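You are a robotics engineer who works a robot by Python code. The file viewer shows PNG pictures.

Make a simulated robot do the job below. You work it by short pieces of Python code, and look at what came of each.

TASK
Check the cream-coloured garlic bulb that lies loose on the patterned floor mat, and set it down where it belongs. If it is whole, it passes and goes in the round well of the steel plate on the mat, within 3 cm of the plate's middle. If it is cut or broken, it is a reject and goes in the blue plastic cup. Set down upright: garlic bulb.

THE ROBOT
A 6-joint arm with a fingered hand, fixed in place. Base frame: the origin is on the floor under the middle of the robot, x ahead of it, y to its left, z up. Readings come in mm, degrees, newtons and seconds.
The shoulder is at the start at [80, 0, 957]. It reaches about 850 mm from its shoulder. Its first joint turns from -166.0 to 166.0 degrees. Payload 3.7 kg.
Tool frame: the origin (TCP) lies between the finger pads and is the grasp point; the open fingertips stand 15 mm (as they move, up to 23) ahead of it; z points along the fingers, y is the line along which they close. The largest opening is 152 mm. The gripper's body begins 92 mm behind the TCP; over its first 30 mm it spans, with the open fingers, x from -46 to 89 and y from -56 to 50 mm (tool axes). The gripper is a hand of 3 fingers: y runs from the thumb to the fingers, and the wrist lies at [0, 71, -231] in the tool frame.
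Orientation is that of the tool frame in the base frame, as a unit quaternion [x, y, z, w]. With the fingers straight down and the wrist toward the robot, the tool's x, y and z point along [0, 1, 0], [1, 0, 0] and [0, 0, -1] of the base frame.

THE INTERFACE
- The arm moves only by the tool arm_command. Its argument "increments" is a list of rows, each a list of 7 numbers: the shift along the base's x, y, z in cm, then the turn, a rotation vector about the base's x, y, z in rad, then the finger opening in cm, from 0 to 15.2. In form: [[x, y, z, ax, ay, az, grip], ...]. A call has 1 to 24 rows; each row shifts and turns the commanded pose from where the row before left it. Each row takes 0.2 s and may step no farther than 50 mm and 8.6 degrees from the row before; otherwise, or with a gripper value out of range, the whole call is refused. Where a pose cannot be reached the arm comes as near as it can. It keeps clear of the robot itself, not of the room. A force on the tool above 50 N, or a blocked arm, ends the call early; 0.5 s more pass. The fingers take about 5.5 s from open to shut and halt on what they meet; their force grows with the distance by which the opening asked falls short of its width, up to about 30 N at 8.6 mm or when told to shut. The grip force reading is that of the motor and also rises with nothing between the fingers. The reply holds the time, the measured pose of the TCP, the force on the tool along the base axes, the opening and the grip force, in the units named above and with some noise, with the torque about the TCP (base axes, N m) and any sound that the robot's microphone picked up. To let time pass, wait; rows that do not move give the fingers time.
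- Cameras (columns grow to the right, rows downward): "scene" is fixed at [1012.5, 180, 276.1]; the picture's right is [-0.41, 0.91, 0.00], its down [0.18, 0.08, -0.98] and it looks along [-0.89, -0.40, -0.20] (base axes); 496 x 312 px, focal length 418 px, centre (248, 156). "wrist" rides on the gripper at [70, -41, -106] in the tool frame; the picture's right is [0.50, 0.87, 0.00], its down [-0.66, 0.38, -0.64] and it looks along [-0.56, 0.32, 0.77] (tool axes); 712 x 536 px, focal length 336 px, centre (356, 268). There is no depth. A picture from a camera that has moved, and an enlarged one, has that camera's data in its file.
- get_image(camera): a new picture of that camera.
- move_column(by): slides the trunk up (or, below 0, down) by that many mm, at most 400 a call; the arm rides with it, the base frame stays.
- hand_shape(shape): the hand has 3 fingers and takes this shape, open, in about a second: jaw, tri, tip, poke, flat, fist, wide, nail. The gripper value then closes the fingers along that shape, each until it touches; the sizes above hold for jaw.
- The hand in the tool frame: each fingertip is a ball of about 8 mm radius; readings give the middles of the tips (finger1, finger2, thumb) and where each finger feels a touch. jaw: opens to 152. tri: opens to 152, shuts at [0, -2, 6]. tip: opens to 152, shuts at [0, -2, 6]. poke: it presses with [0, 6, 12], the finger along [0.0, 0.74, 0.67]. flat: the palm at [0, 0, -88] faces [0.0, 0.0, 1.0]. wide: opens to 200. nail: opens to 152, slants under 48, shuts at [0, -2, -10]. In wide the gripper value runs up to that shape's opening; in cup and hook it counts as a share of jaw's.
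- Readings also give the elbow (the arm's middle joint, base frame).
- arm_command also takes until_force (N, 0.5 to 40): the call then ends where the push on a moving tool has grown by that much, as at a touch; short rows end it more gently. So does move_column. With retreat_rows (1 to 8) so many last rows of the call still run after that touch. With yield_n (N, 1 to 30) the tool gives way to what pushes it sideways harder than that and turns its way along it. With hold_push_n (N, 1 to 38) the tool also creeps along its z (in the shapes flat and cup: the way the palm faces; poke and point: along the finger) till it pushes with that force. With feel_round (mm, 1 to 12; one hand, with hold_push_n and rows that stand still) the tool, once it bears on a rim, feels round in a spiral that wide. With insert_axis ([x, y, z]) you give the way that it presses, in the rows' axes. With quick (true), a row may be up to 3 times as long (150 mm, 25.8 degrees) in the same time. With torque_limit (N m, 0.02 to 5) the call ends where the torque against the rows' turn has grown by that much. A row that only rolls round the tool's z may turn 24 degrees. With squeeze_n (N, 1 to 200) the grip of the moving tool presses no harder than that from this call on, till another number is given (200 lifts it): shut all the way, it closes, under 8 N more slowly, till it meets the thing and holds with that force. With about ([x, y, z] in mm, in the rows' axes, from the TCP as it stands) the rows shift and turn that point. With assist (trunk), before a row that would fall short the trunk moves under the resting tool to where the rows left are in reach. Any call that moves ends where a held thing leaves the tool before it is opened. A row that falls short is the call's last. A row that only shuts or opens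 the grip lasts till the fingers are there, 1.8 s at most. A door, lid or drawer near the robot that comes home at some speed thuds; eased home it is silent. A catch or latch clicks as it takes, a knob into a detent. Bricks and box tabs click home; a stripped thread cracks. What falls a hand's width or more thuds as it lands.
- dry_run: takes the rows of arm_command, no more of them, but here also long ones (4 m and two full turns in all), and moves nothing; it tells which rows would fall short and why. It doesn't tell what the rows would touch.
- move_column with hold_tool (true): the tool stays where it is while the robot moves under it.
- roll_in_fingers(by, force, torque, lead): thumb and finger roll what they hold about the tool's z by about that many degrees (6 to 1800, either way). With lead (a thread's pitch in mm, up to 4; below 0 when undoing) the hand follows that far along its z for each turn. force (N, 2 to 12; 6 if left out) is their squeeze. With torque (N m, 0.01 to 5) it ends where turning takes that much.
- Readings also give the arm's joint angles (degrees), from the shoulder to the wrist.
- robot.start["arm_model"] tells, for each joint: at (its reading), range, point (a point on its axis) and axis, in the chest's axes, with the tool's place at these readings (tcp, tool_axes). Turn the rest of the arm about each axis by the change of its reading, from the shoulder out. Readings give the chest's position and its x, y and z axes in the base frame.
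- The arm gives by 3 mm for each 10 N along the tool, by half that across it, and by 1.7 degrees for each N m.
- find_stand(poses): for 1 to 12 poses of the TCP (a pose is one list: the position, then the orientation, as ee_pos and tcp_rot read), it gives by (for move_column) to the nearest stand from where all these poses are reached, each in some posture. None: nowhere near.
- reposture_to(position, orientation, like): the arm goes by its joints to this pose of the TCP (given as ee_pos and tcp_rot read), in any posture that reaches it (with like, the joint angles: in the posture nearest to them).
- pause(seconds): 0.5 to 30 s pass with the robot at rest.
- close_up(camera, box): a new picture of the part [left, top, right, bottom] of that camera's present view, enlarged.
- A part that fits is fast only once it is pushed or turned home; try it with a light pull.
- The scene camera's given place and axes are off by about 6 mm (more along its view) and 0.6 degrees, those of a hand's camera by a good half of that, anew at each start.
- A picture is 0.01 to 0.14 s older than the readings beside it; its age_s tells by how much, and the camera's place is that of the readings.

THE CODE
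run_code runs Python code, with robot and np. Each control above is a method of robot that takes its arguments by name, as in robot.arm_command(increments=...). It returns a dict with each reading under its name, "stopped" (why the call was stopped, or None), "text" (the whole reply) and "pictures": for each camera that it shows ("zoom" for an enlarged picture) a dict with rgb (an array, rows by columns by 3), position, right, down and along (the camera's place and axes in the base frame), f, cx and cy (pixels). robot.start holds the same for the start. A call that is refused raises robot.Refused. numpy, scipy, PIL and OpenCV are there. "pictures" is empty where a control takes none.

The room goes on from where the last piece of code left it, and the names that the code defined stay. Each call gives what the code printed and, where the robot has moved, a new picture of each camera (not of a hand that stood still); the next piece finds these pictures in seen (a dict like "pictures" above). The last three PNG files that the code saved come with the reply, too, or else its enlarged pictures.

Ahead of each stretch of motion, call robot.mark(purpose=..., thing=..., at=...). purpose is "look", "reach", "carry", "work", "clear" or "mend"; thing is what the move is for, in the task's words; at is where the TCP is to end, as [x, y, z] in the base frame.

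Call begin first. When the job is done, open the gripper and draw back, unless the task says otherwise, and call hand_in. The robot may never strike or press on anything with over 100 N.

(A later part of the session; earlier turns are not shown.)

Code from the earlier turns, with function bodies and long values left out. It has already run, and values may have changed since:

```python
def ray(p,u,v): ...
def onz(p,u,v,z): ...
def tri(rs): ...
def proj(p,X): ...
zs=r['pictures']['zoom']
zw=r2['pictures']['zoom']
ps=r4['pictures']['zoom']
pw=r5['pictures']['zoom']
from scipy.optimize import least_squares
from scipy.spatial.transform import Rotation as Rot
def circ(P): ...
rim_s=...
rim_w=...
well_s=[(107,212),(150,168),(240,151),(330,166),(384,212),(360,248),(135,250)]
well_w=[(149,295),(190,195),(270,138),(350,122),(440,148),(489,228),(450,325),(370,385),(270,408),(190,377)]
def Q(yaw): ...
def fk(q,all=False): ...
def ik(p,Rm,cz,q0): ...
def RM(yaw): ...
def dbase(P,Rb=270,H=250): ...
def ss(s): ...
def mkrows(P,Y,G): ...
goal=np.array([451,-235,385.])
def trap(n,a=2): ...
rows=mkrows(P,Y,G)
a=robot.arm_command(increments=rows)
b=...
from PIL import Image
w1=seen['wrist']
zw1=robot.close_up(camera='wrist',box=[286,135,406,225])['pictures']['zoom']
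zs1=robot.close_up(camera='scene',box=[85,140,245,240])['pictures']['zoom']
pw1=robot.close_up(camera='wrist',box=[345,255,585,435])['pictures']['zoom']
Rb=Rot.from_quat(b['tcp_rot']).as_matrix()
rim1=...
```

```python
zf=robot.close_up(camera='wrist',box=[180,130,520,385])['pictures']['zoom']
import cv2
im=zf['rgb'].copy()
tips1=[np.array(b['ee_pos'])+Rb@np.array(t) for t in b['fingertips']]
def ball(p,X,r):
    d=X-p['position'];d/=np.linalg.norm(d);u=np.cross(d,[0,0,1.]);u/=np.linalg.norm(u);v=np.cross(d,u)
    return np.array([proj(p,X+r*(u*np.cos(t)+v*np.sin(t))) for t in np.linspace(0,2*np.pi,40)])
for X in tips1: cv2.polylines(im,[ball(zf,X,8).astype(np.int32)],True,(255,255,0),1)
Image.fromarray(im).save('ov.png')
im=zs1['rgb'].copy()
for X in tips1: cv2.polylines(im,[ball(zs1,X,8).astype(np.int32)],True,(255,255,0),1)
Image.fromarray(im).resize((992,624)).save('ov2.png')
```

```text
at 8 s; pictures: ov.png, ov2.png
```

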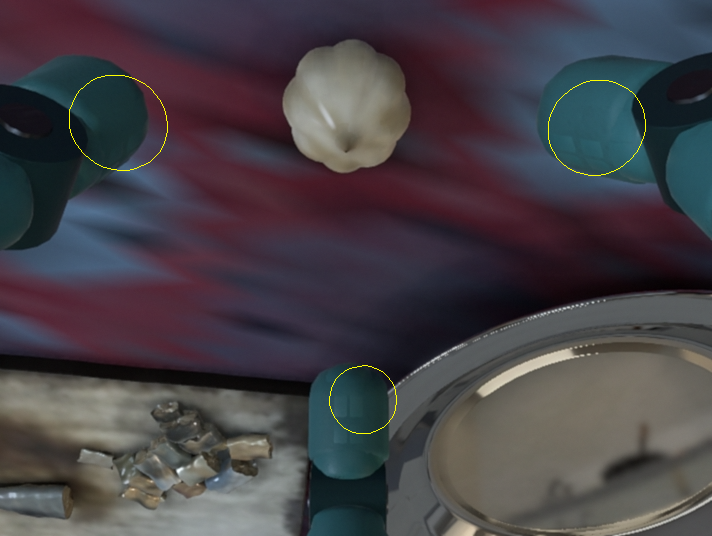

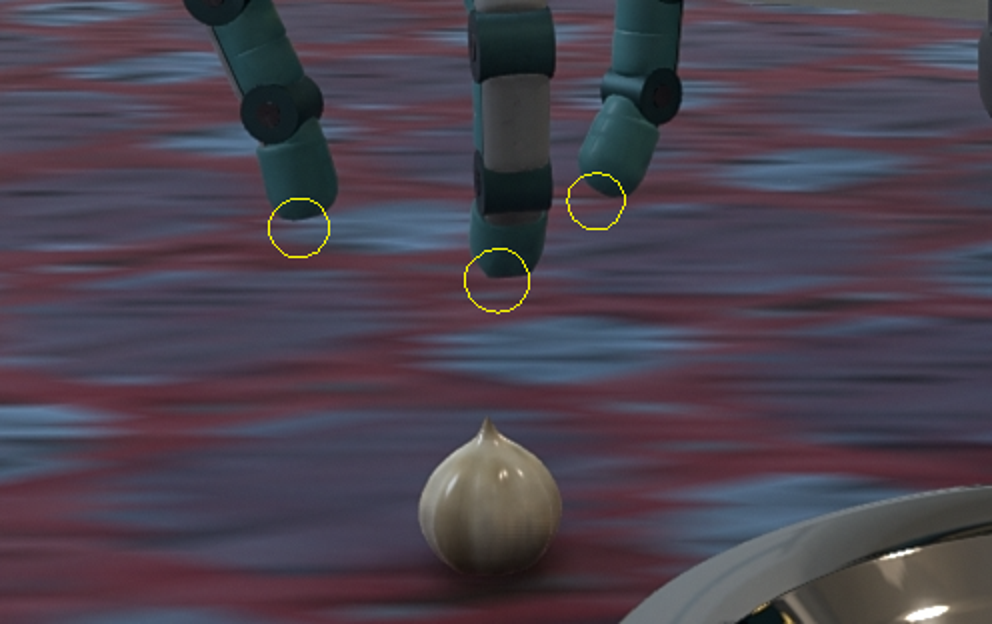

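```python
def adj(p,x):
    C=np.array([p['right'],p['down'],p['along']]).T
    C2=C@Rot.from_rotvec(np.radians(x[3:6])).as_matrix()
    q=dict(p);q['position']=p['position']+C@x[:3];q['right'],q['down'],q['along']=C2.T;return q
def res(x,full=False):
    xw,xs=x[:6],x[6:12];bx,by,bz,tz=x[12:16];px,py,pz,pr=x[16:20]
    R=list(xw[:3]/3)+list(xw[3:]/0.35)+list(xs[:3]/np.array([5,5,9]))+list(xs[3:]/0.6)
    for cam,xx,cpx,tpx in ((zw,xw,(343,286),(344,402)),(zw1,xw,(354,271),(352,398)),(zs,xs,(248.5,168),(246,68))):
        c=adj(cam,xx)
        for X,u in (((bx,by,bz),cpx),((bx,by,tz),tpx)):
            R+=list((proj(c,X)-u)/c['f']*np.linalg.norm(np.array(X)-c['position'])/0.8)
    for cam,xx,L,sg in ((pw,xw,rim_w,1.5),(pw1,xw,rim1,2),(ps,xs,rim_s,4)):
        c=adj(cam,xx)
        R+=[(np.linalg.norm(onz(c,*q,pz)[:2]-[px,py])-pr)/sg for q in L]
    c=adj(zf,xw);U=[proj(c,X) for X in tips1]
    R+=[(U[1][0]-348.5)/2,((U[0][0]+U[2][0])/2-343)/3,(U[1][1]-400)/8,(U[0][1]-110)/10,(U[2][1]-108)/10]
    c=adj(zs1,xs)
    for X,u in zip(tips1,((612,166),(508,244),(300,189))): R+=list((proj(c,X)*2-u)/np.array([5,10]))
    return np.array(R)
x0=np.r_[np.zeros(12),460,-229,18,45,505,-12,30,123]
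s=least_squares(res,x0);X=s.x
np.set_printoptions(precision=2)
print(X[:6],X[6:12]);print('bulb',X[12:16],'plate',X[16:],'cost',s.cost)
print(np.sqrt(np.diag(np.linalg.inv(s.jac.T@s.jac)))[12:])
print(res(X))
cw=adj(pw,X[:6]);cs=adj(ps,X[6:12])
for z in (0,3,6,9): print(z,circ([onz(cs,*q,z) for q in well_s]),circ([onz(cw,*q,z) for q in well_w]))
```

```text
[ 2.02  1.2   1.89 -0.32  0.41 -0.18] [-1.32  2.39  2.78 -0.59 -0.13 -0.28]
bulb [ 463.53 -225.28   16.67   43.63] plate [513.42 -12.9   29.18 124.79] cost 9.041068048158621
[0.72 0.63 1.64 1.52 0.92 1.11 1.51 0.64]
[ 0.67  0.4   0.63 -0.91  1.18 -0.51 -0.26  0.48  0.31 -0.98 -0.22 -0.47
  0.06  0.22  0.19  0.53  0.56 -0.18  0.01 -0.11  0.25  0.06 -0.23  0.38
  0.13  0.45  0.16 -0.1   0.06 -0.33 -0.37  0.27  0.2  -0.01 -0.55 -0.04
 -0.19  0.05 -0.12 -0.25  0.24  0.55  0.2   0.07  0.29 -0.4   0.35  0.76
  0.24 -0.51  0.11 -1.05 -0.54  0.36  0.23 -0.76  0.03 -0.35 -0.39  0.05
  0.28 -0.1   0.35 -0.85 -1.04  0.57  0.03 -1.32 -0.13 -0.35 -0.14  1.61
  0.06]
0 [508.6 -13.5  79.4   1.7] [513.3 -13.2  79.7   0.8]
3 [514.1 -11.4  78.5   1.6] [511.3 -12.2  79.1   0.8]
6 [519.6  -9.3  77.7   1.6] [509.3 -11.3  78.4   0.8]
9 [525.1  -7.2  76.8   1.6] [507.3 -10.3  77.8   0.8]
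at 8 s; pictures: none, as the robot has not moved
```

```python
pg=np.array([463.3,-225.3,21.0]);pc=np.array(b['ee_pos'])
n=8;T=trap(n)
P=np.array([[*(pc[:2]+(pg[:2]-pc[:2])*min(1,t/0.6)),pc[2]+(pg[2]-pc[2])*t] for t in T])
G=8.0-(8.0-6.2)*T
rows=mkrows(P,np.zeros(n+1),G)
d=robot.dry_run(increments=rows+[[0,0,6,0,0,0,6.2],[5,21.2,0,0,0,0,6.2],[0,0,-6.2,0,0,0,6.2]]);print(d['text'])
if d['text'].startswith('every row'):
    robot.mark(purpose='reach',thing='garlic bulb',at=[463,-225,21])
    a=robot.arm_command(increments=rows);print(a['text'])
    zs2=robot.close_up(camera='scene',box=[115,180,215,243])['pictures']['zoom']
```

```text
every row is in reach
fingertips at the last pose, as now bent (base frame): [[466.0, 1.0, 12.0], [545.0, 22.0, 12.0], [524.0, -58.0, 12.0]]
t: 9.7
ee_pos: [460.5, -223.6, 19.7]
tcp_rot: [-0.13, 0.991, -0.001, -0.001]
wrist_force: [0.0, -0.6, 0.4]
torque: [0.0, -0.02, 0.02]
width: 62.2
grasp_force: 0.1
shape: jaw
fingertips: [[34.1, 18.9, 6.8], [-34.5, 19.5, 6.4], [-0.2, -40.7, 6.6]]
joint angles: [23.0, 22.1, 0.0, 47.4, -41.5, -50.3, -106.3]
elbow: [228.2, -63.4, 376.2]
joints allow a turn about the tool's z of: [30.0, -40.0]
trunk travel left (down, up): [-38.0, 802.0]
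chest position: [0.6, -0.2, 677.7]
chest axes: [[1.0, 0.0, -0.0001], [0.0, 1.0, 0.0001], [0.0001, -0.0001, 1.0]]
at 10 s; pictures: scene, wrist, 099_zoom.png
```

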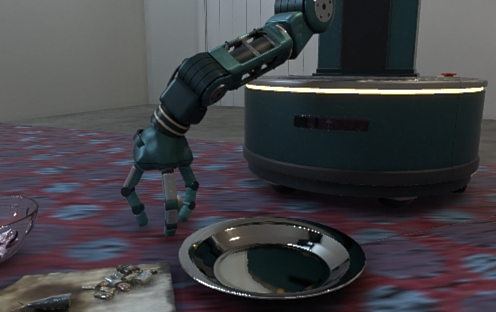

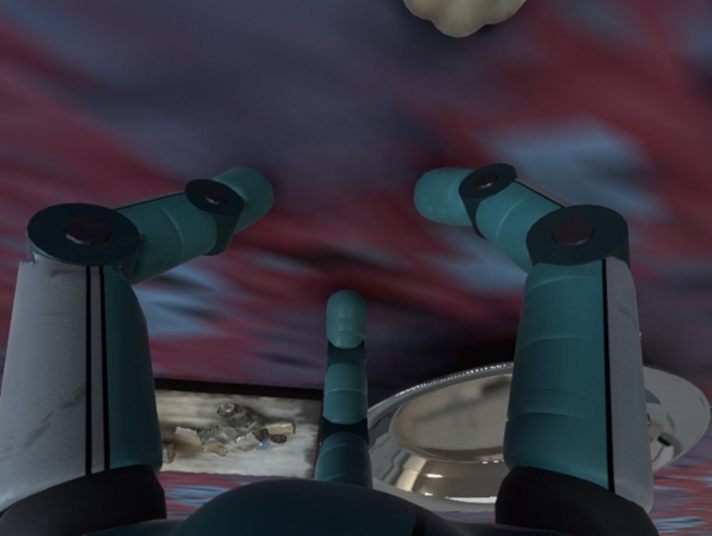

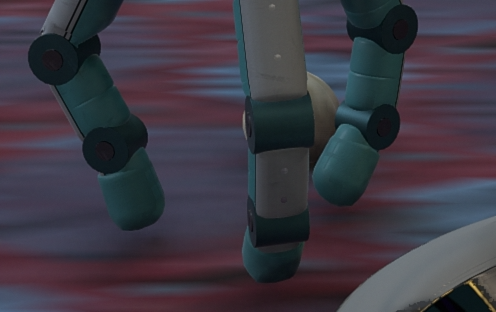

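```python
for k,v in a['pictures'].items(): Image.fromarray(v['rgb']).save(f'a_{k}.png')
print(a['pictures'].keys())
w2=robot.get_image(camera='wrist');print(w2['text']);w2=w2['pictures']['wrist']
Image.fromarray(w2['rgb']).save('now.png')
c=adj(w2,X[:6])
for q in [(403,0),(460,37),(526,0),(420,18),(495,23)]: print(onz(c,*q,17))
```

```text
dict_keys([])
taken
[ 397.97 -265.95   17.  ]
[ 392.09 -249.42   17.  ]
[ 376.04 -244.38   17.  ]
[ 397.16 -260.08   17.  ]
[ 383.95 -245.63   17.  ]
at 10 s; pictures: now.png
```

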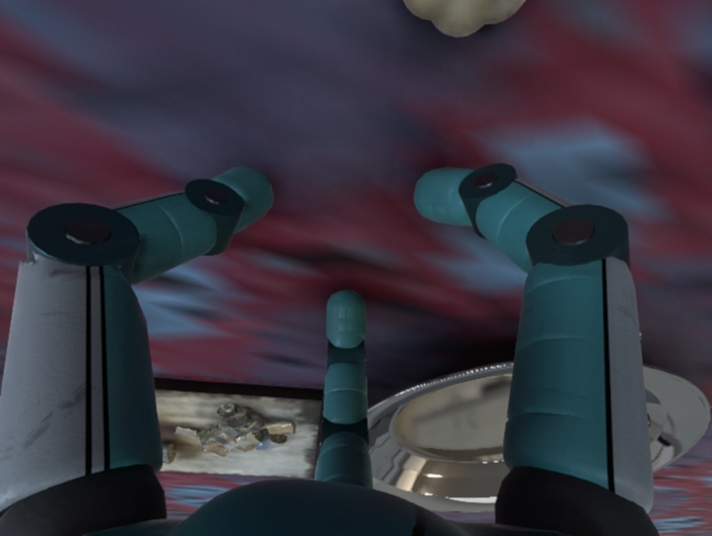

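```python
print(circ([onz(c,*q,17) for q in [(403,0),(460,37),(526,0),(420,18),(495,23),(510,16),(445,33)]]))
print(onz(adj(zs2,X[6:12]),293,122,16.7))
print(fk(np.array(a['joint angles']))[0]+a['chest position'],a['ee_pos'])
for yaw in (75,85,95,105):
    q=np.array(a['joint angles'])
    for p in ([379,-263,80],[379,-263,21],[513,-13,22]):
        q,e=ik(np.array(p),RM(yaw),677.5,q);J=fk(q,True)+[0,0,677.5]
        print(yaw,p,q,round(e,1),round(min(dbase(J[4]+(J[5]-J[4])*s) for s in np.linspace(0,1,20))))
print(robot.dry_run(increments=[[0,0,6,0,0,0,9],[-8.1,-4,0,0,0,0,9],[0,0,-6,0,0,0,9]])['text'])
z3=robot.close_up(camera='scene',box=[145,185,205,223])['pictures']['zoom']
z4=robot.close_up(camera='wrist',box=[385,0,545,120])['pictures']['zoom']
```

```text
[ 378.3 -263.9   19.6    0.3]
[ 381.3  -261.42   16.7 ]
[ 461.02 -223.21   19.8 ] [460.5, -223.6, 19.7]
75 [379, -263, 80] [  31.55   13.14    0.     75.24  -39.02  -78.19 -101.77] 0.0 66
75 [379, -263, 21] [ 31.55  16.74   0.    56.47 -42.17 -66.64 -91.44] 0.0 52
75 [513, -13, 22] [ -6.83  40.79   0.    13.5  -38.14 -74.11 -50.73] 12.7 157
85 [379, -263, 80] [  32.27   11.03    0.     78.2   -36.87  -72.26 -111.05] 0.0 63
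85 [379, -263, 21] [  32.27   14.27    0.     60.23  -40.92  -60.76 -100.98] 0.0 45
85 [513, -13, 22] [ -7.37  40.2    0.    13.5  -41.99 -69.44 -56.69] 5.6 152
95 [379, -263, 80] [  33.35    9.15    0.     80.75  -33.39  -66.42 -121.15] 0.0 61
95 [379, -263, 21] [  33.35   12.13    0.     63.35  -38.17  -54.69 -111.48] 0.0 40
95 [513, -13, 22] [ -7.65  35.3    0.    23.2  -43.84 -67.99 -66.74] 0.0 130
105 [379, -263, 80] [  34.76    7.58    0.     82.84  -28.36  -60.98 -132.37] 0.0 59
105 [379, -263, 21] [  34.76   10.37    0.     65.84  -33.53  -48.76 -123.45] 0.0 35
105 [513, -13, 22] [ -7.58  29.2    0.    35.37 -44.18 -66.18 -78.21] 0.0 104
would fall short: row 3 (row 3: the arm would meet the robot's body; short by 4.0 mm and 0.0 degrees; the last pose is in reach with the trunk moved by 50.0 mm; with assist the robot looks for a place from which the rows are in reach)
fingertips at the last pose, as now bent (base frame): [[343.0, -254.0, 14.0], [409.0, -236.0, 14.0], [391.0, -303.0, 14.0]]
at 10 s; pictures: scene, wrist, 103_zoom.png, 104_zoom.png
```

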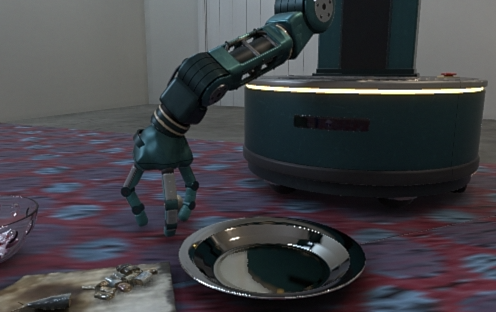

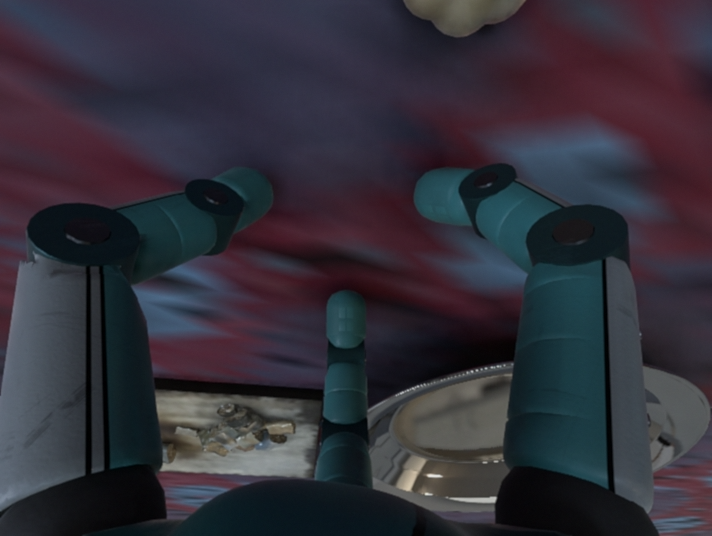

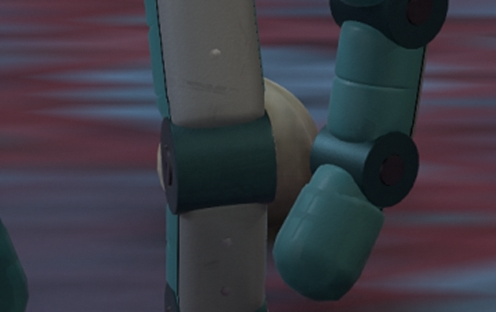

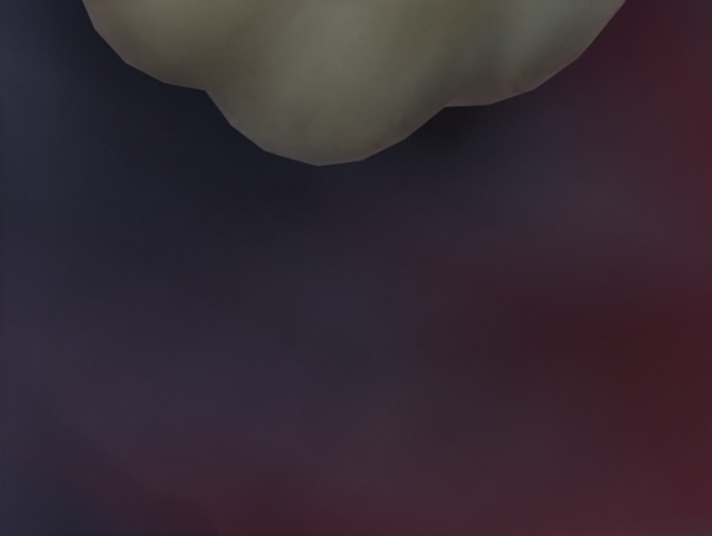

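```python
pc=np.array(a['ee_pos']);pg=np.array([379,-263.5,72.])
n=10;T=trap(n)
P=np.array([[*(pc[:2]+(pg[:2]-pc[:2])*(1-np.cos(t*np.pi/2))),pc[2]+(pg[2]-pc[2])*np.sin(t*np.pi/2)] for t in T])
Y=105-22*T;G=6.2+(8.6-6.2)*np.clip(T/0.6,0,1)
rows=mkrows(P,Y,G)
d=robot.dry_run(increments=rows+[[0,0,-5.4,0,0,0,8.6]]);print(d['text'])
if d['text'].startswith('every row'):
    robot.mark(purpose='mend',thing='garlic bulb',at=[379,-263,21])
    a=robot.arm_command(increments=rows);print(a['text'])
    zs3=robot.close_up(camera='scene',box=[115,150,235,226])['pictures']['zoom']
    zw3=robot.close_up(camera='wrist',box=[266,120,426,240])['pictures']['zoom']
```

```text
every row is in reach
fingertips at the last pose, as now bent (base frame): [[349.0, -241.0, 12.0], [417.0, -248.0, 12.0], [376.0, -304.0, 12.0]]
t: 12.2
ee_pos: [380.8, -264.7, 72.3]
tcp_rot: [0.06, 0.998, -0.001, 0.002]
wrist_force: [-0.4, -0.6, 0.1]
torque: [0.0, -0.02, -0.01]
width: 85.4
grasp_force: 0.0
shape: jaw
fingertips: [[44.3, 26.4, 6.1], [-44.4, 25.9, 5.7], [-0.5, -50.7, 6.0]]
joint angles: [32.1, 11.8, 0.0, 75.4, -37.8, -71.7, -107.8]
elbow: [165.8, -55.0, 348.0]
joints allow a turn about the tool's z of: [300.0, -50.0]
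trunk travel left (down, up): [-38.0, 802.0]
chest position: [0.6, -0.2, 677.7]
chest axes: [[1.0, 0.0, 0.0], [0.0, 1.0, 0.0], [0.0, 0.0, 1.0]]
at 12 s; pictures: scene, wrist, 108_zoom.png, 109_zoom.png
```

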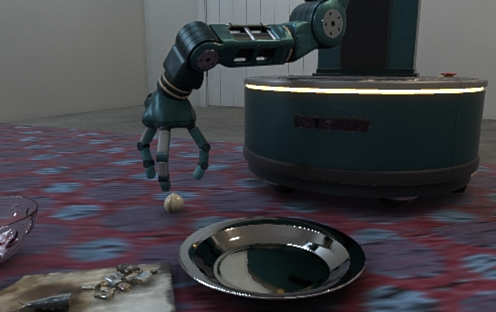

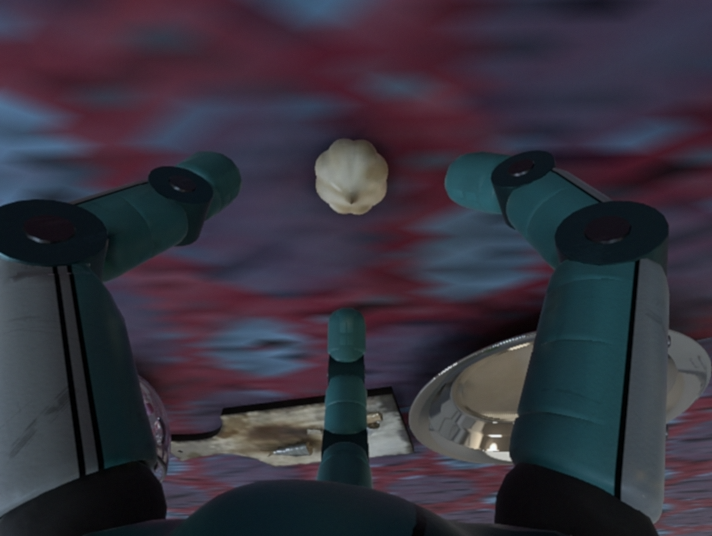

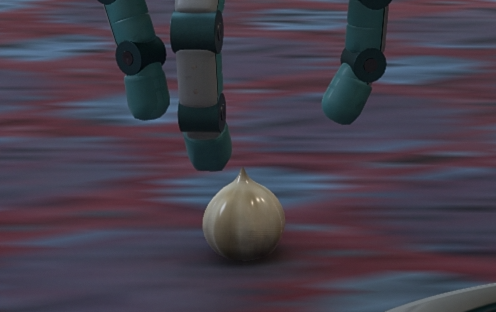

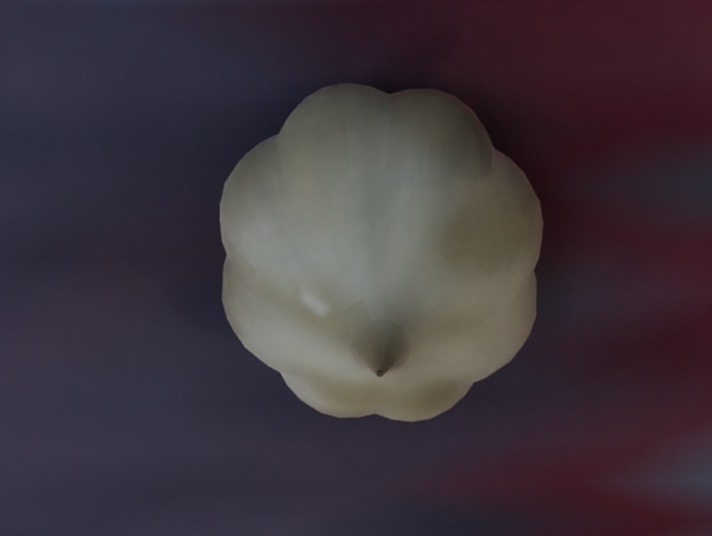

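```python
cw=adj(zw3,X[:6]);cs=adj(zs3,X[6:12])
c1,e1=tri([ray(cw,381,256),ray(cs,243.5,221)]);c2,e2=tri([ray(cw,380,373),ray(cs,243,168)])
print(c1,e1,c2,e2,onz(cw,381,256,16.7),onz(cw,380,373,43.6))
pc=np.array(a['ee_pos']);pg=np.r_[(c1[:2]+c2[:2])/2,21.5]
n=8;T=trap(n)
P=np.array([[*(pc[:2]+(pg[:2]-pc[:2])*min(1,t/0.5)),pc[2]+(pg[2]-pc[2])*t] for t in T])
G=8.6-(8.6-6.8)*T
rows=mkrows(P,np.zeros(n+1),G)
d=robot.dry_run(increments=rows);print(d['text'])
if d['text'].startswith('every row') and np.linalg.norm(pg[:2]-pc[:2])<8:
    robot.mark(purpose='reach',thing='garlic bulb',at=[float(v) for v in pg])
    a=robot.arm_command(increments=rows);print(a['text'])
    zs4=robot.close_up(camera='scene',box=[125,170,225,233])['pictures']['zoom']
```

```text
[ 378.7  -263.24   17.22] [np.float64(0.311433505247628), np.float64(0.31143350524768204)] [ 378.9  -262.7    42.94] [np.float64(0.036424678895157644), np.float64(0.03642467889511106)] [ 378.75 -262.89   16.7 ] [ 378.53 -262.81   43.6 ]
every row is in reach
fingertips at the last pose, as now bent (base frame): [[338.0, -231.0, 15.0], [425.0, -242.0, 15.0], [372.0, -313.0, 15.0]]
t: 14.2
ee_pos: [378.5, -262.2, 19.8]
tcp_rot: [0.06, 0.998, -0.001, 0.001]
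wrist_force: [-0.2, 0.0, -0.4]
torque: [0.01, 0.0, 0.0]
width: 67.5
grasp_force: 0.0
shape: jaw
fingertips: [[36.5, 21.8, 5.9], [-35.8, 20.6, 5.8], [-0.1, -42.2, 6.0]]
joint angles: [32.0, 14.3, 0.0, 60.1, -41.4, -61.8, -98.9]
elbow: [181.6, -62.5, 358.1]
joints allow a turn about the tool's z of: [60.0, -10.0]
trunk travel left (down, up): [-38.0, 802.0]
chest position: [0.6, -0.2, 677.7]
chest axes: [[1.0, 0.0, 0.0], [0.0, 1.0, 0.0001], [0.0, -0.0001, 1.0]]
at 14 s; pictures: scene, wrist, 113_zoom.png
```

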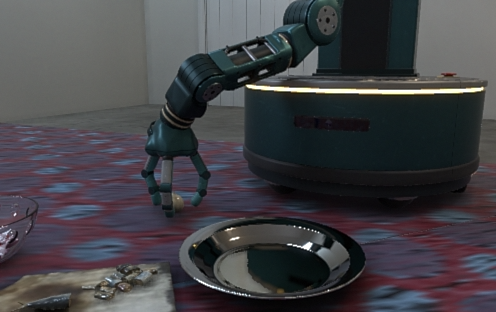

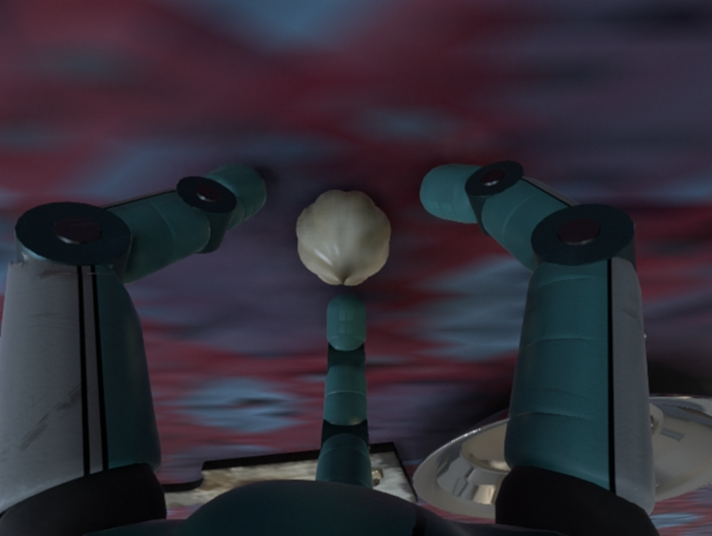

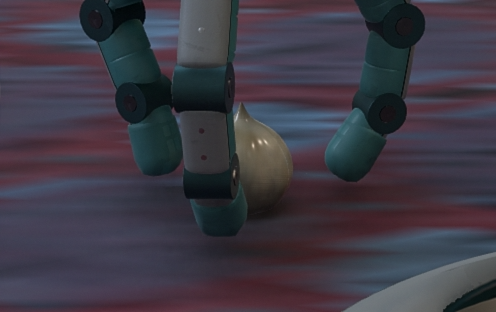

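```python
g=robot.arm_command(increments=[[0,0,0,0,0,0,0]],squeeze_n=8);print(g['text'])
zs5=robot.close_up(camera='scene',box=[125,170,225,233])['pictures']['zoom']
zw5=robot.close_up(camera='wrist',box=[226,150,466,330])['pictures']['zoom']
```

```text
t: 16.0
ee_pos: [378.1, -261.9, 19.6]
tcp_rot: [0.06, 0.998, -0.001, 0.002]
wrist_force: [-0.2, 0.1, -0.5]
mean force: [-0.12, -0.09, 0.07]
torque: [0.01, 0.0, 0.02]
width: 30.7
grasp_force: 8.0
shape: jaw
fingertips: [[19.1, 10.8, 6.5], [-19.0, 11.2, 5.9], [-0.6, -24.4, 6.1]]
touch: [[13.6, 7.3, 4.8], [-13.1, 9.9, 4.8], [-1.2, -17.9, 5.4]]
joint angles: [32.0, 14.2, 0.0, 60.1, -41.4, -61.8, -98.9]
elbow: [178.8, -64.6, 355.3]
joints allow a turn about the tool's z of: [60.0, -10.0]
trunk travel left (down, up): [-38.0, 802.0]
chest position: [0.6, -0.3, 677.7]
chest axes: [[1.0, 0.0, 0.0], [0.0, 1.0, 0.0001], [0.0, -0.0001, 1.0]]
at 16 s; pictures: scene, wrist, 116_zoom.png, 117_zoom.png
```

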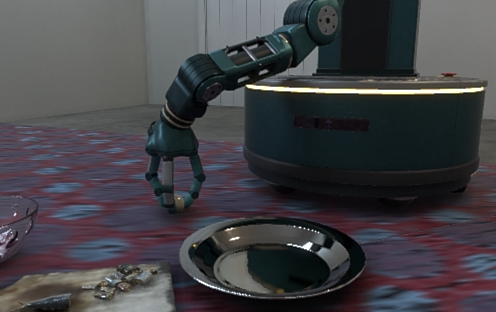

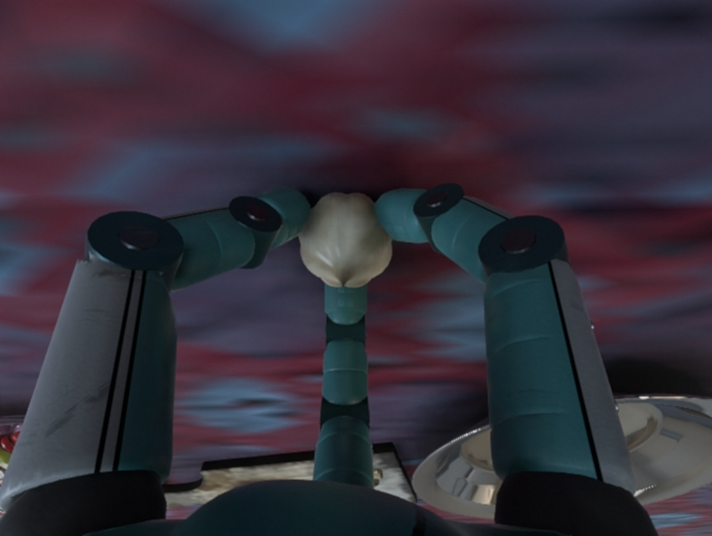

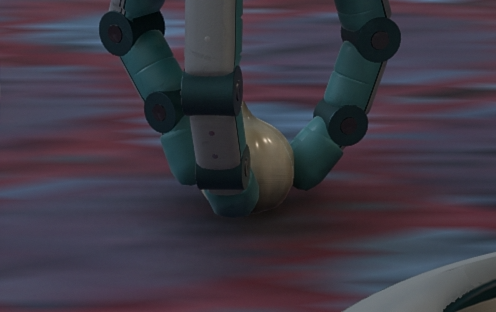

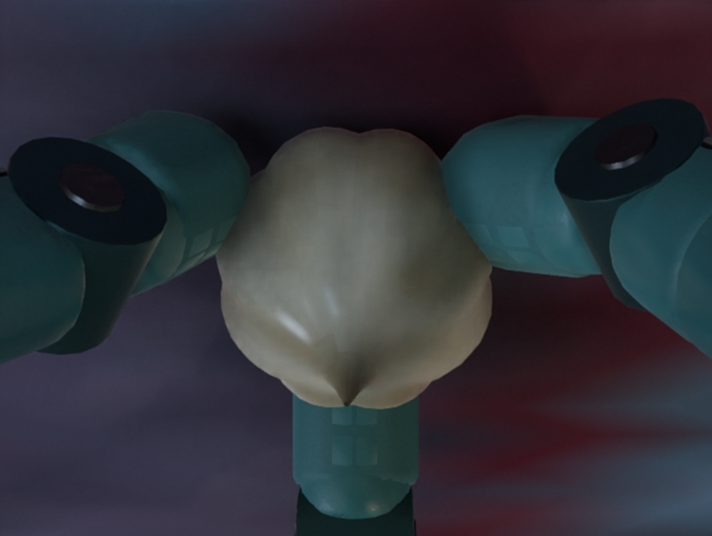

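```python
pc=np.array(g['ee_pos']);pg=np.array([512.5,-12.5,38.])
B=np.array([pc,pc+[0,0,100],pg+[0,0,85],pg])
u=np.linspace(0,1,400)[:,None]
C=(1-u)**3*B[0]+3*u*(1-u)**2*B[1]+3*u*u*(1-u)*B[2]+u**3*B[3]
L=np.r_[0,np.cumsum(np.linalg.norm(np.diff(C,axis=0),axis=1))]
n=19;T=trap(n,4)
P=np.array([np.interp(T*L[-1],L,C[:,k]) for k in range(3)]).T
rows=mkrows(P,83+25*ss(T),np.zeros(n+1))
print(P)
d=robot.dry_run(increments=rows+[[0,0,-2.2,0,0,0,0]]);print(d['text'])
if d['text'].startswith('every row'):
    robot.mark(purpose='carry',thing='garlic bulb',at=[512.5,-12.5,22])
    a=robot.arm_command(increments=rows);print(a['text'])
    zs6=robot.close_up(camera='scene',box=[168,180,378,312])['pictures']['zoom']
```

```text
[[ 378.1  -261.9    19.6 ]
 [ 378.2  -261.72   24.19]
 [ 378.98 -260.26   33.21]
 [ 381.59 -255.42   45.79]
 [ 387.14 -245.12   59.87]
 [ 395.99 -228.7    73.17]
 [ 405.88 -210.35   82.77]
 [ 416.27 -191.07   89.62]
 [ 426.93 -171.29   94.3 ]
 [ 437.74 -151.24   97.17]
 [ 448.61 -131.05   98.37]
 [ 459.5  -110.85   97.94]
 [ 470.34  -90.73   95.79]
 [ 481.05  -70.85   91.67]
 [ 491.48  -51.51   85.06]
 [ 501.24  -33.4    74.95]
 [ 507.86  -21.11   63.12]
 [ 511.28  -14.76   51.45]
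 [ 512.37  -12.75   42.58]
 [ 512.5   -12.5    38.  ]]
every row is in reach
fingertips at the last pose, as now bent (base frame): [[491.0, -8.0, 12.0], [527.0, 4.0, 12.0], [520.0, -36.0, 12.0]]
t: 20.3
ee_pos: [512.2, -11.8, 41.0]
tcp_rot: [-0.157, 0.988, 0.002, -0.001]
wrist_force: [0.2, -0.7, 0.3]
torque: [-0.01, 0.05, 0.01]
width: 30.9
grasp_force: 7.8
shape: jaw
fingertips: [[19.1, 10.8, 6.5], [-19.0, 11.2, 5.9], [-0.6, -24.4, 6.1]]
touch: [[14.9, 7.3, 5.3], [-12.5, 10.0, 5.0], [-1.1, -17.5, 5.7]]
joint angles: [-7.5, 25.0, 0.0, 47.6, -42.0, -70.1, -86.4]
elbow: [253.7, 22.8, 382.2]
joints allow a turn about the tool's z of: [30.0, -60.0]
trunk travel left (down, up): [-38.0, 802.0]
chest position: [0.6, -0.2, 677.7]
chest axes: [[1.0, 0.0, 0.0], [0.0, 1.0, 0.0], [0.0, 0.0, 1.0]]
at 20 s; pictures: scene, wrist, 121_zoom.png
```

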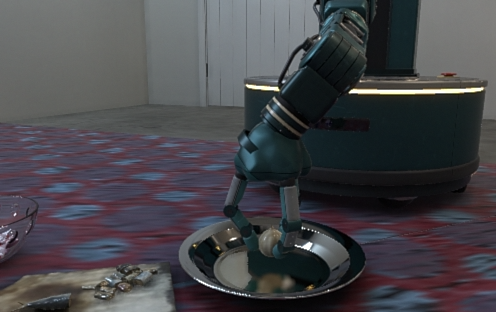

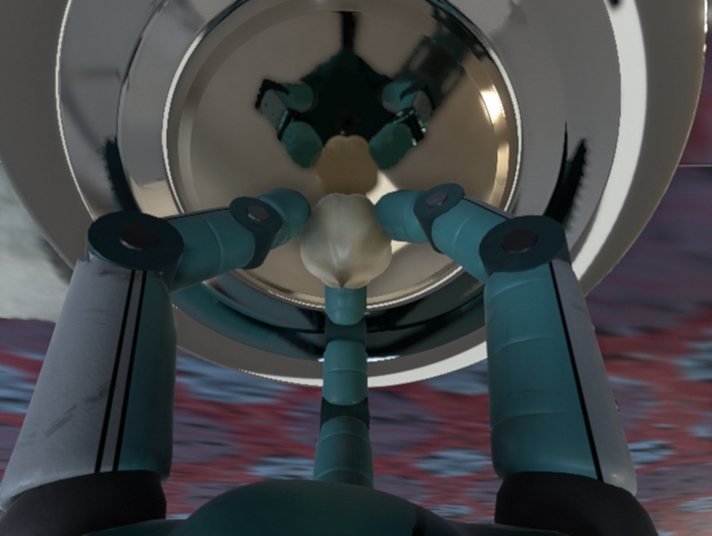

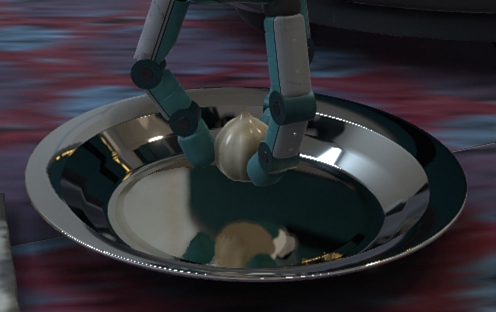

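```python
cw=adj(seen['wrist'],X[:6]);cs=adj(zs6,X[6:12])
print('well',circ([onz(cw,*q,4) for q in [(163,130),(175,70),(210,22),(521,130),(505,65),(470,17),(290,301),(400,303)]]))
cb=tri([ray(cw,346,241),ray(cs,244,150)]);cr=tri([ray(cw,347,166),ray(cs,244,252)]);print(cb,cr,'floor',(cb[0][2]+cr[0][2])/2)
rows=[[0,0,-dz,0,0,0,0] for dz in (.4,.4,.3,.2,.15,.12,.1,.1,.1,.1,.1,.1,.1)]
a=robot.arm_command(increments=rows,until_force=2.0);print(a['text'])
zs7=robot.close_up(camera='scene',box=[221,222,321,285])['pictures']['zoom']
```

```text
well [513.6 -14.4  79.2   0.4]
(array([514.04, -12.4 ,  37.96]), [np.float64(0.03402670216089843), np.float64(0.03402670216098562)]) (array([512.57, -13.07, -27.57]), [np.float64(1.1857282088581453), np.float64(1.1857282088581218)]) floor 5.195105650073579
t: 22.7
ee_pos: [512.7, -12.4, 23.2]
tcp_rot: [-0.157, 0.988, -0.002, 0.001]
wrist_force: [-0.2, 0.1, 0.1]
torque: [-0.01, 0.01, 0.01]
width: 31.7
grasp_force: 8.4
shape: jaw
fingertips: [[19.1, 10.8, 6.5], [-19.0, 11.2, 5.9], [0.8, -24.0, 5.5]]
touch: [[13.8, 7.1, 5.0], [-13.0, 10.2, 5.1], [-0.9, -17.4, 5.1]]
joint angles: [-7.6, 27.7, 0.0, 38.1, -44.4, -65.2, -81.1]
elbow: [264.4, 25.0, 391.5]
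joints allow a turn about the tool's z of: [10.0, -60.0]
trunk travel left (down, up): [-38.0, 802.0]
chest position: [0.6, -0.2, 677.7]
chest axes: [[1.0, 0.0, 0.0001], [0.0, 1.0, 0.0], [-0.0001, 0.0, 1.0]]
stopped in row 10: the force on the tool changed by as much as was asked; the commanded pose now lies on the row's line, as far along as the tool got
at 23 s; pictures: scene, wrist, 124_zoom.png
```

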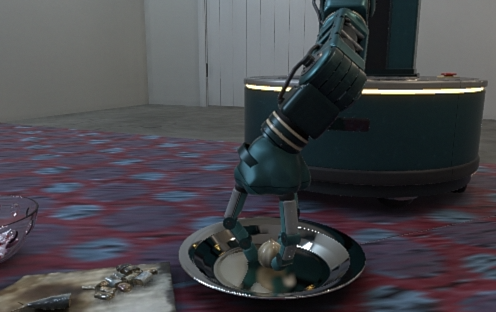

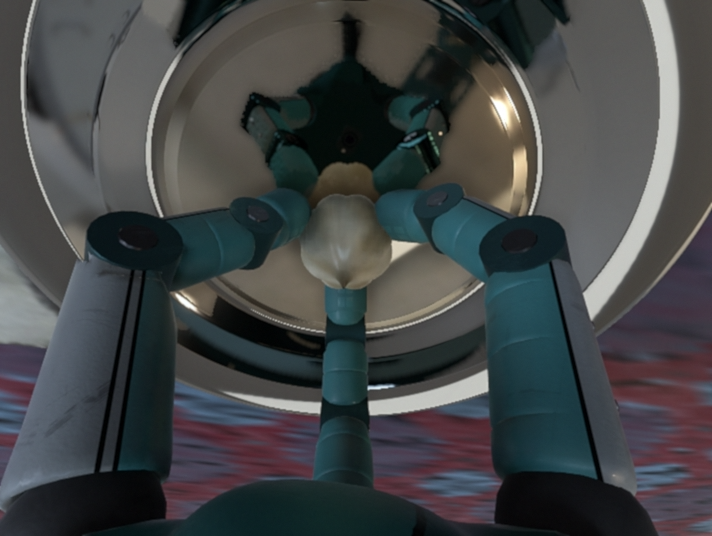

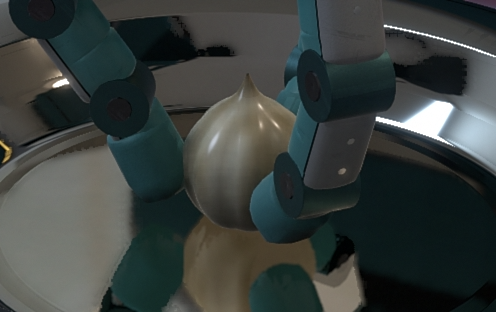

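```python
rows=[[0,0,0,0,0,0,6.5]]+[[0,0,dz,0,0,0,gp] for dz,gp in zip((.4,.9,1.4,1.8,2,2,1.8,1.2,.5),(6.5,6.9,7.3,7.7,8,8,8,8,8))]
d=robot.dry_run(increments=rows);print(d['text'])
if d['text'].startswith('every row'):
    robot.mark(purpose='clear',thing='garlic bulb',at=[512.7,-12.4,143])
    a=robot.arm_command(increments=rows);print(a['text'])
    zs8=robot.close_up(camera='scene',box=[168,180,378,312])['pictures']['zoom']
    zs9=robot.close_up(camera='scene',box=[236,232,306,276])['pictures']['zoom']
    zw8=robot.close_up(camera='wrist',box=[186,10,506,250])['pictures']['zoom']
```

```text
every row is in reach
fingertips at the last pose, as now bent (base frame): [[491.0, -8.0, 136.0], [527.0, 4.0, 136.0], [520.0, -36.0, 137.0]]
t: 26.1
ee_pos: [512.8, -12.6, 144.1]
tcp_rot: [-0.157, 0.988, -0.002, 0.001]
wrist_force: [-0.7, -0.5, 0.6]
torque: [-0.02, 0.0, 0.0]
width: 79.7
grasp_force: 0.0
shape: jaw
fingertips: [[42.5, 23.8, 5.8], [-41.4, 23.6, 6.2], [0.7, -47.7, 6.0]]
joint angles: [-7.7, 20.1, 0.0, 78.5, -39.4, -90.0, -103.2]
elbow: [229.4, 23.0, 369.8]
joints allow a turn about the tool's z of: [50.0, -60.0]
trunk travel left (down, up): [-38.0, 802.0]
chest position: [0.6, -0.2, 677.7]
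chest axes: [[1.0, 0.0, 0.0], [0.0, 1.0, 0.0], [0.0, 0.0, 1.0]]
at 26 s; pictures: scene, wrist, 128_zoom.png, 129_zoom.png, 130_zoom.png
```

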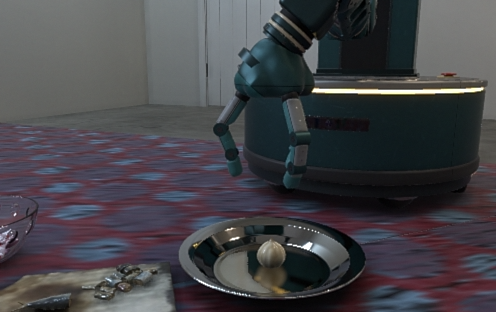

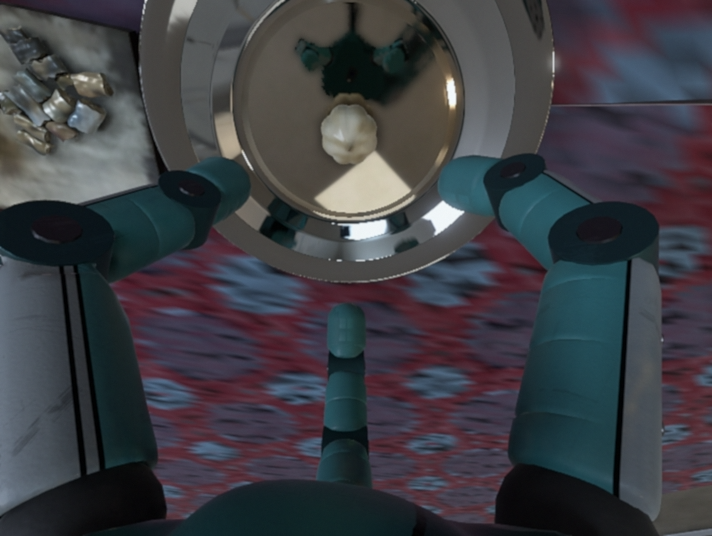

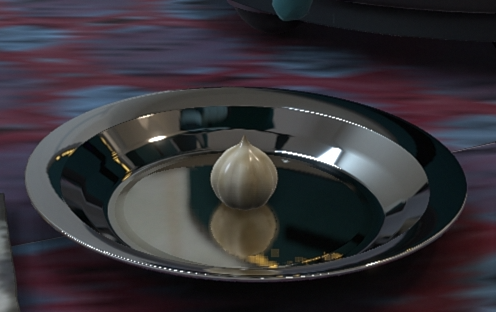

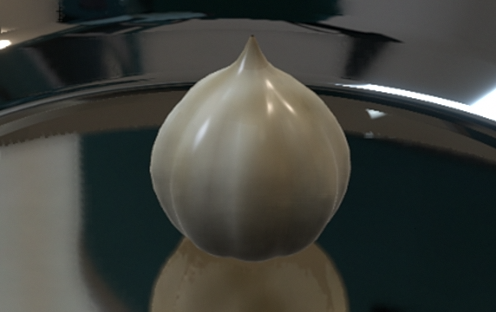

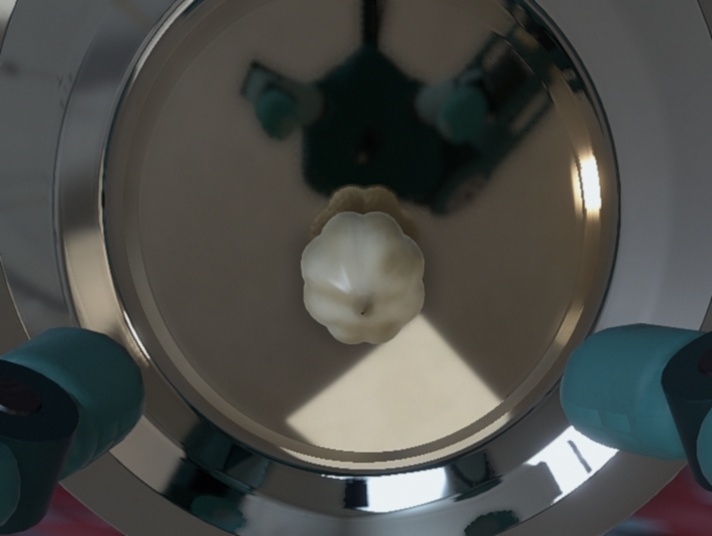

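```python
cw=adj(zw8,X[:6]);cs=adj(zs9,X[6:12]);cf=adj(seen['wrist'],X[:6])
cb=tri([ray(cw,363,278),ray(cs,250,165)])[0];ct=tri([ray(cw,363,313),ray(cs,253,35)])[0]
pl=circ([onz(cf,*q,29) for q in [(139,50),(148,130),(250,259),(350,283),(440,261),(545,135),(554,60),(549,5)]])
print(cb,ct,pl,'off',np.linalg.norm(cb[:2]-pl[:2]),'tilt',np.degrees(np.arctan2(np.linalg.norm((ct-cb)[:2]),(ct-cb)[2])))
```

```text
[513.67 -13.11  20.2 ] [513.55 -12.81  47.06] [516.3 -13.3 125.7   1. ] off 2.640606183744338 tilt 0.6796436875944405
at 26 s; pictures: none, as the robot has not moved
```

Request:
hand_in()

```text
Handed in.
```

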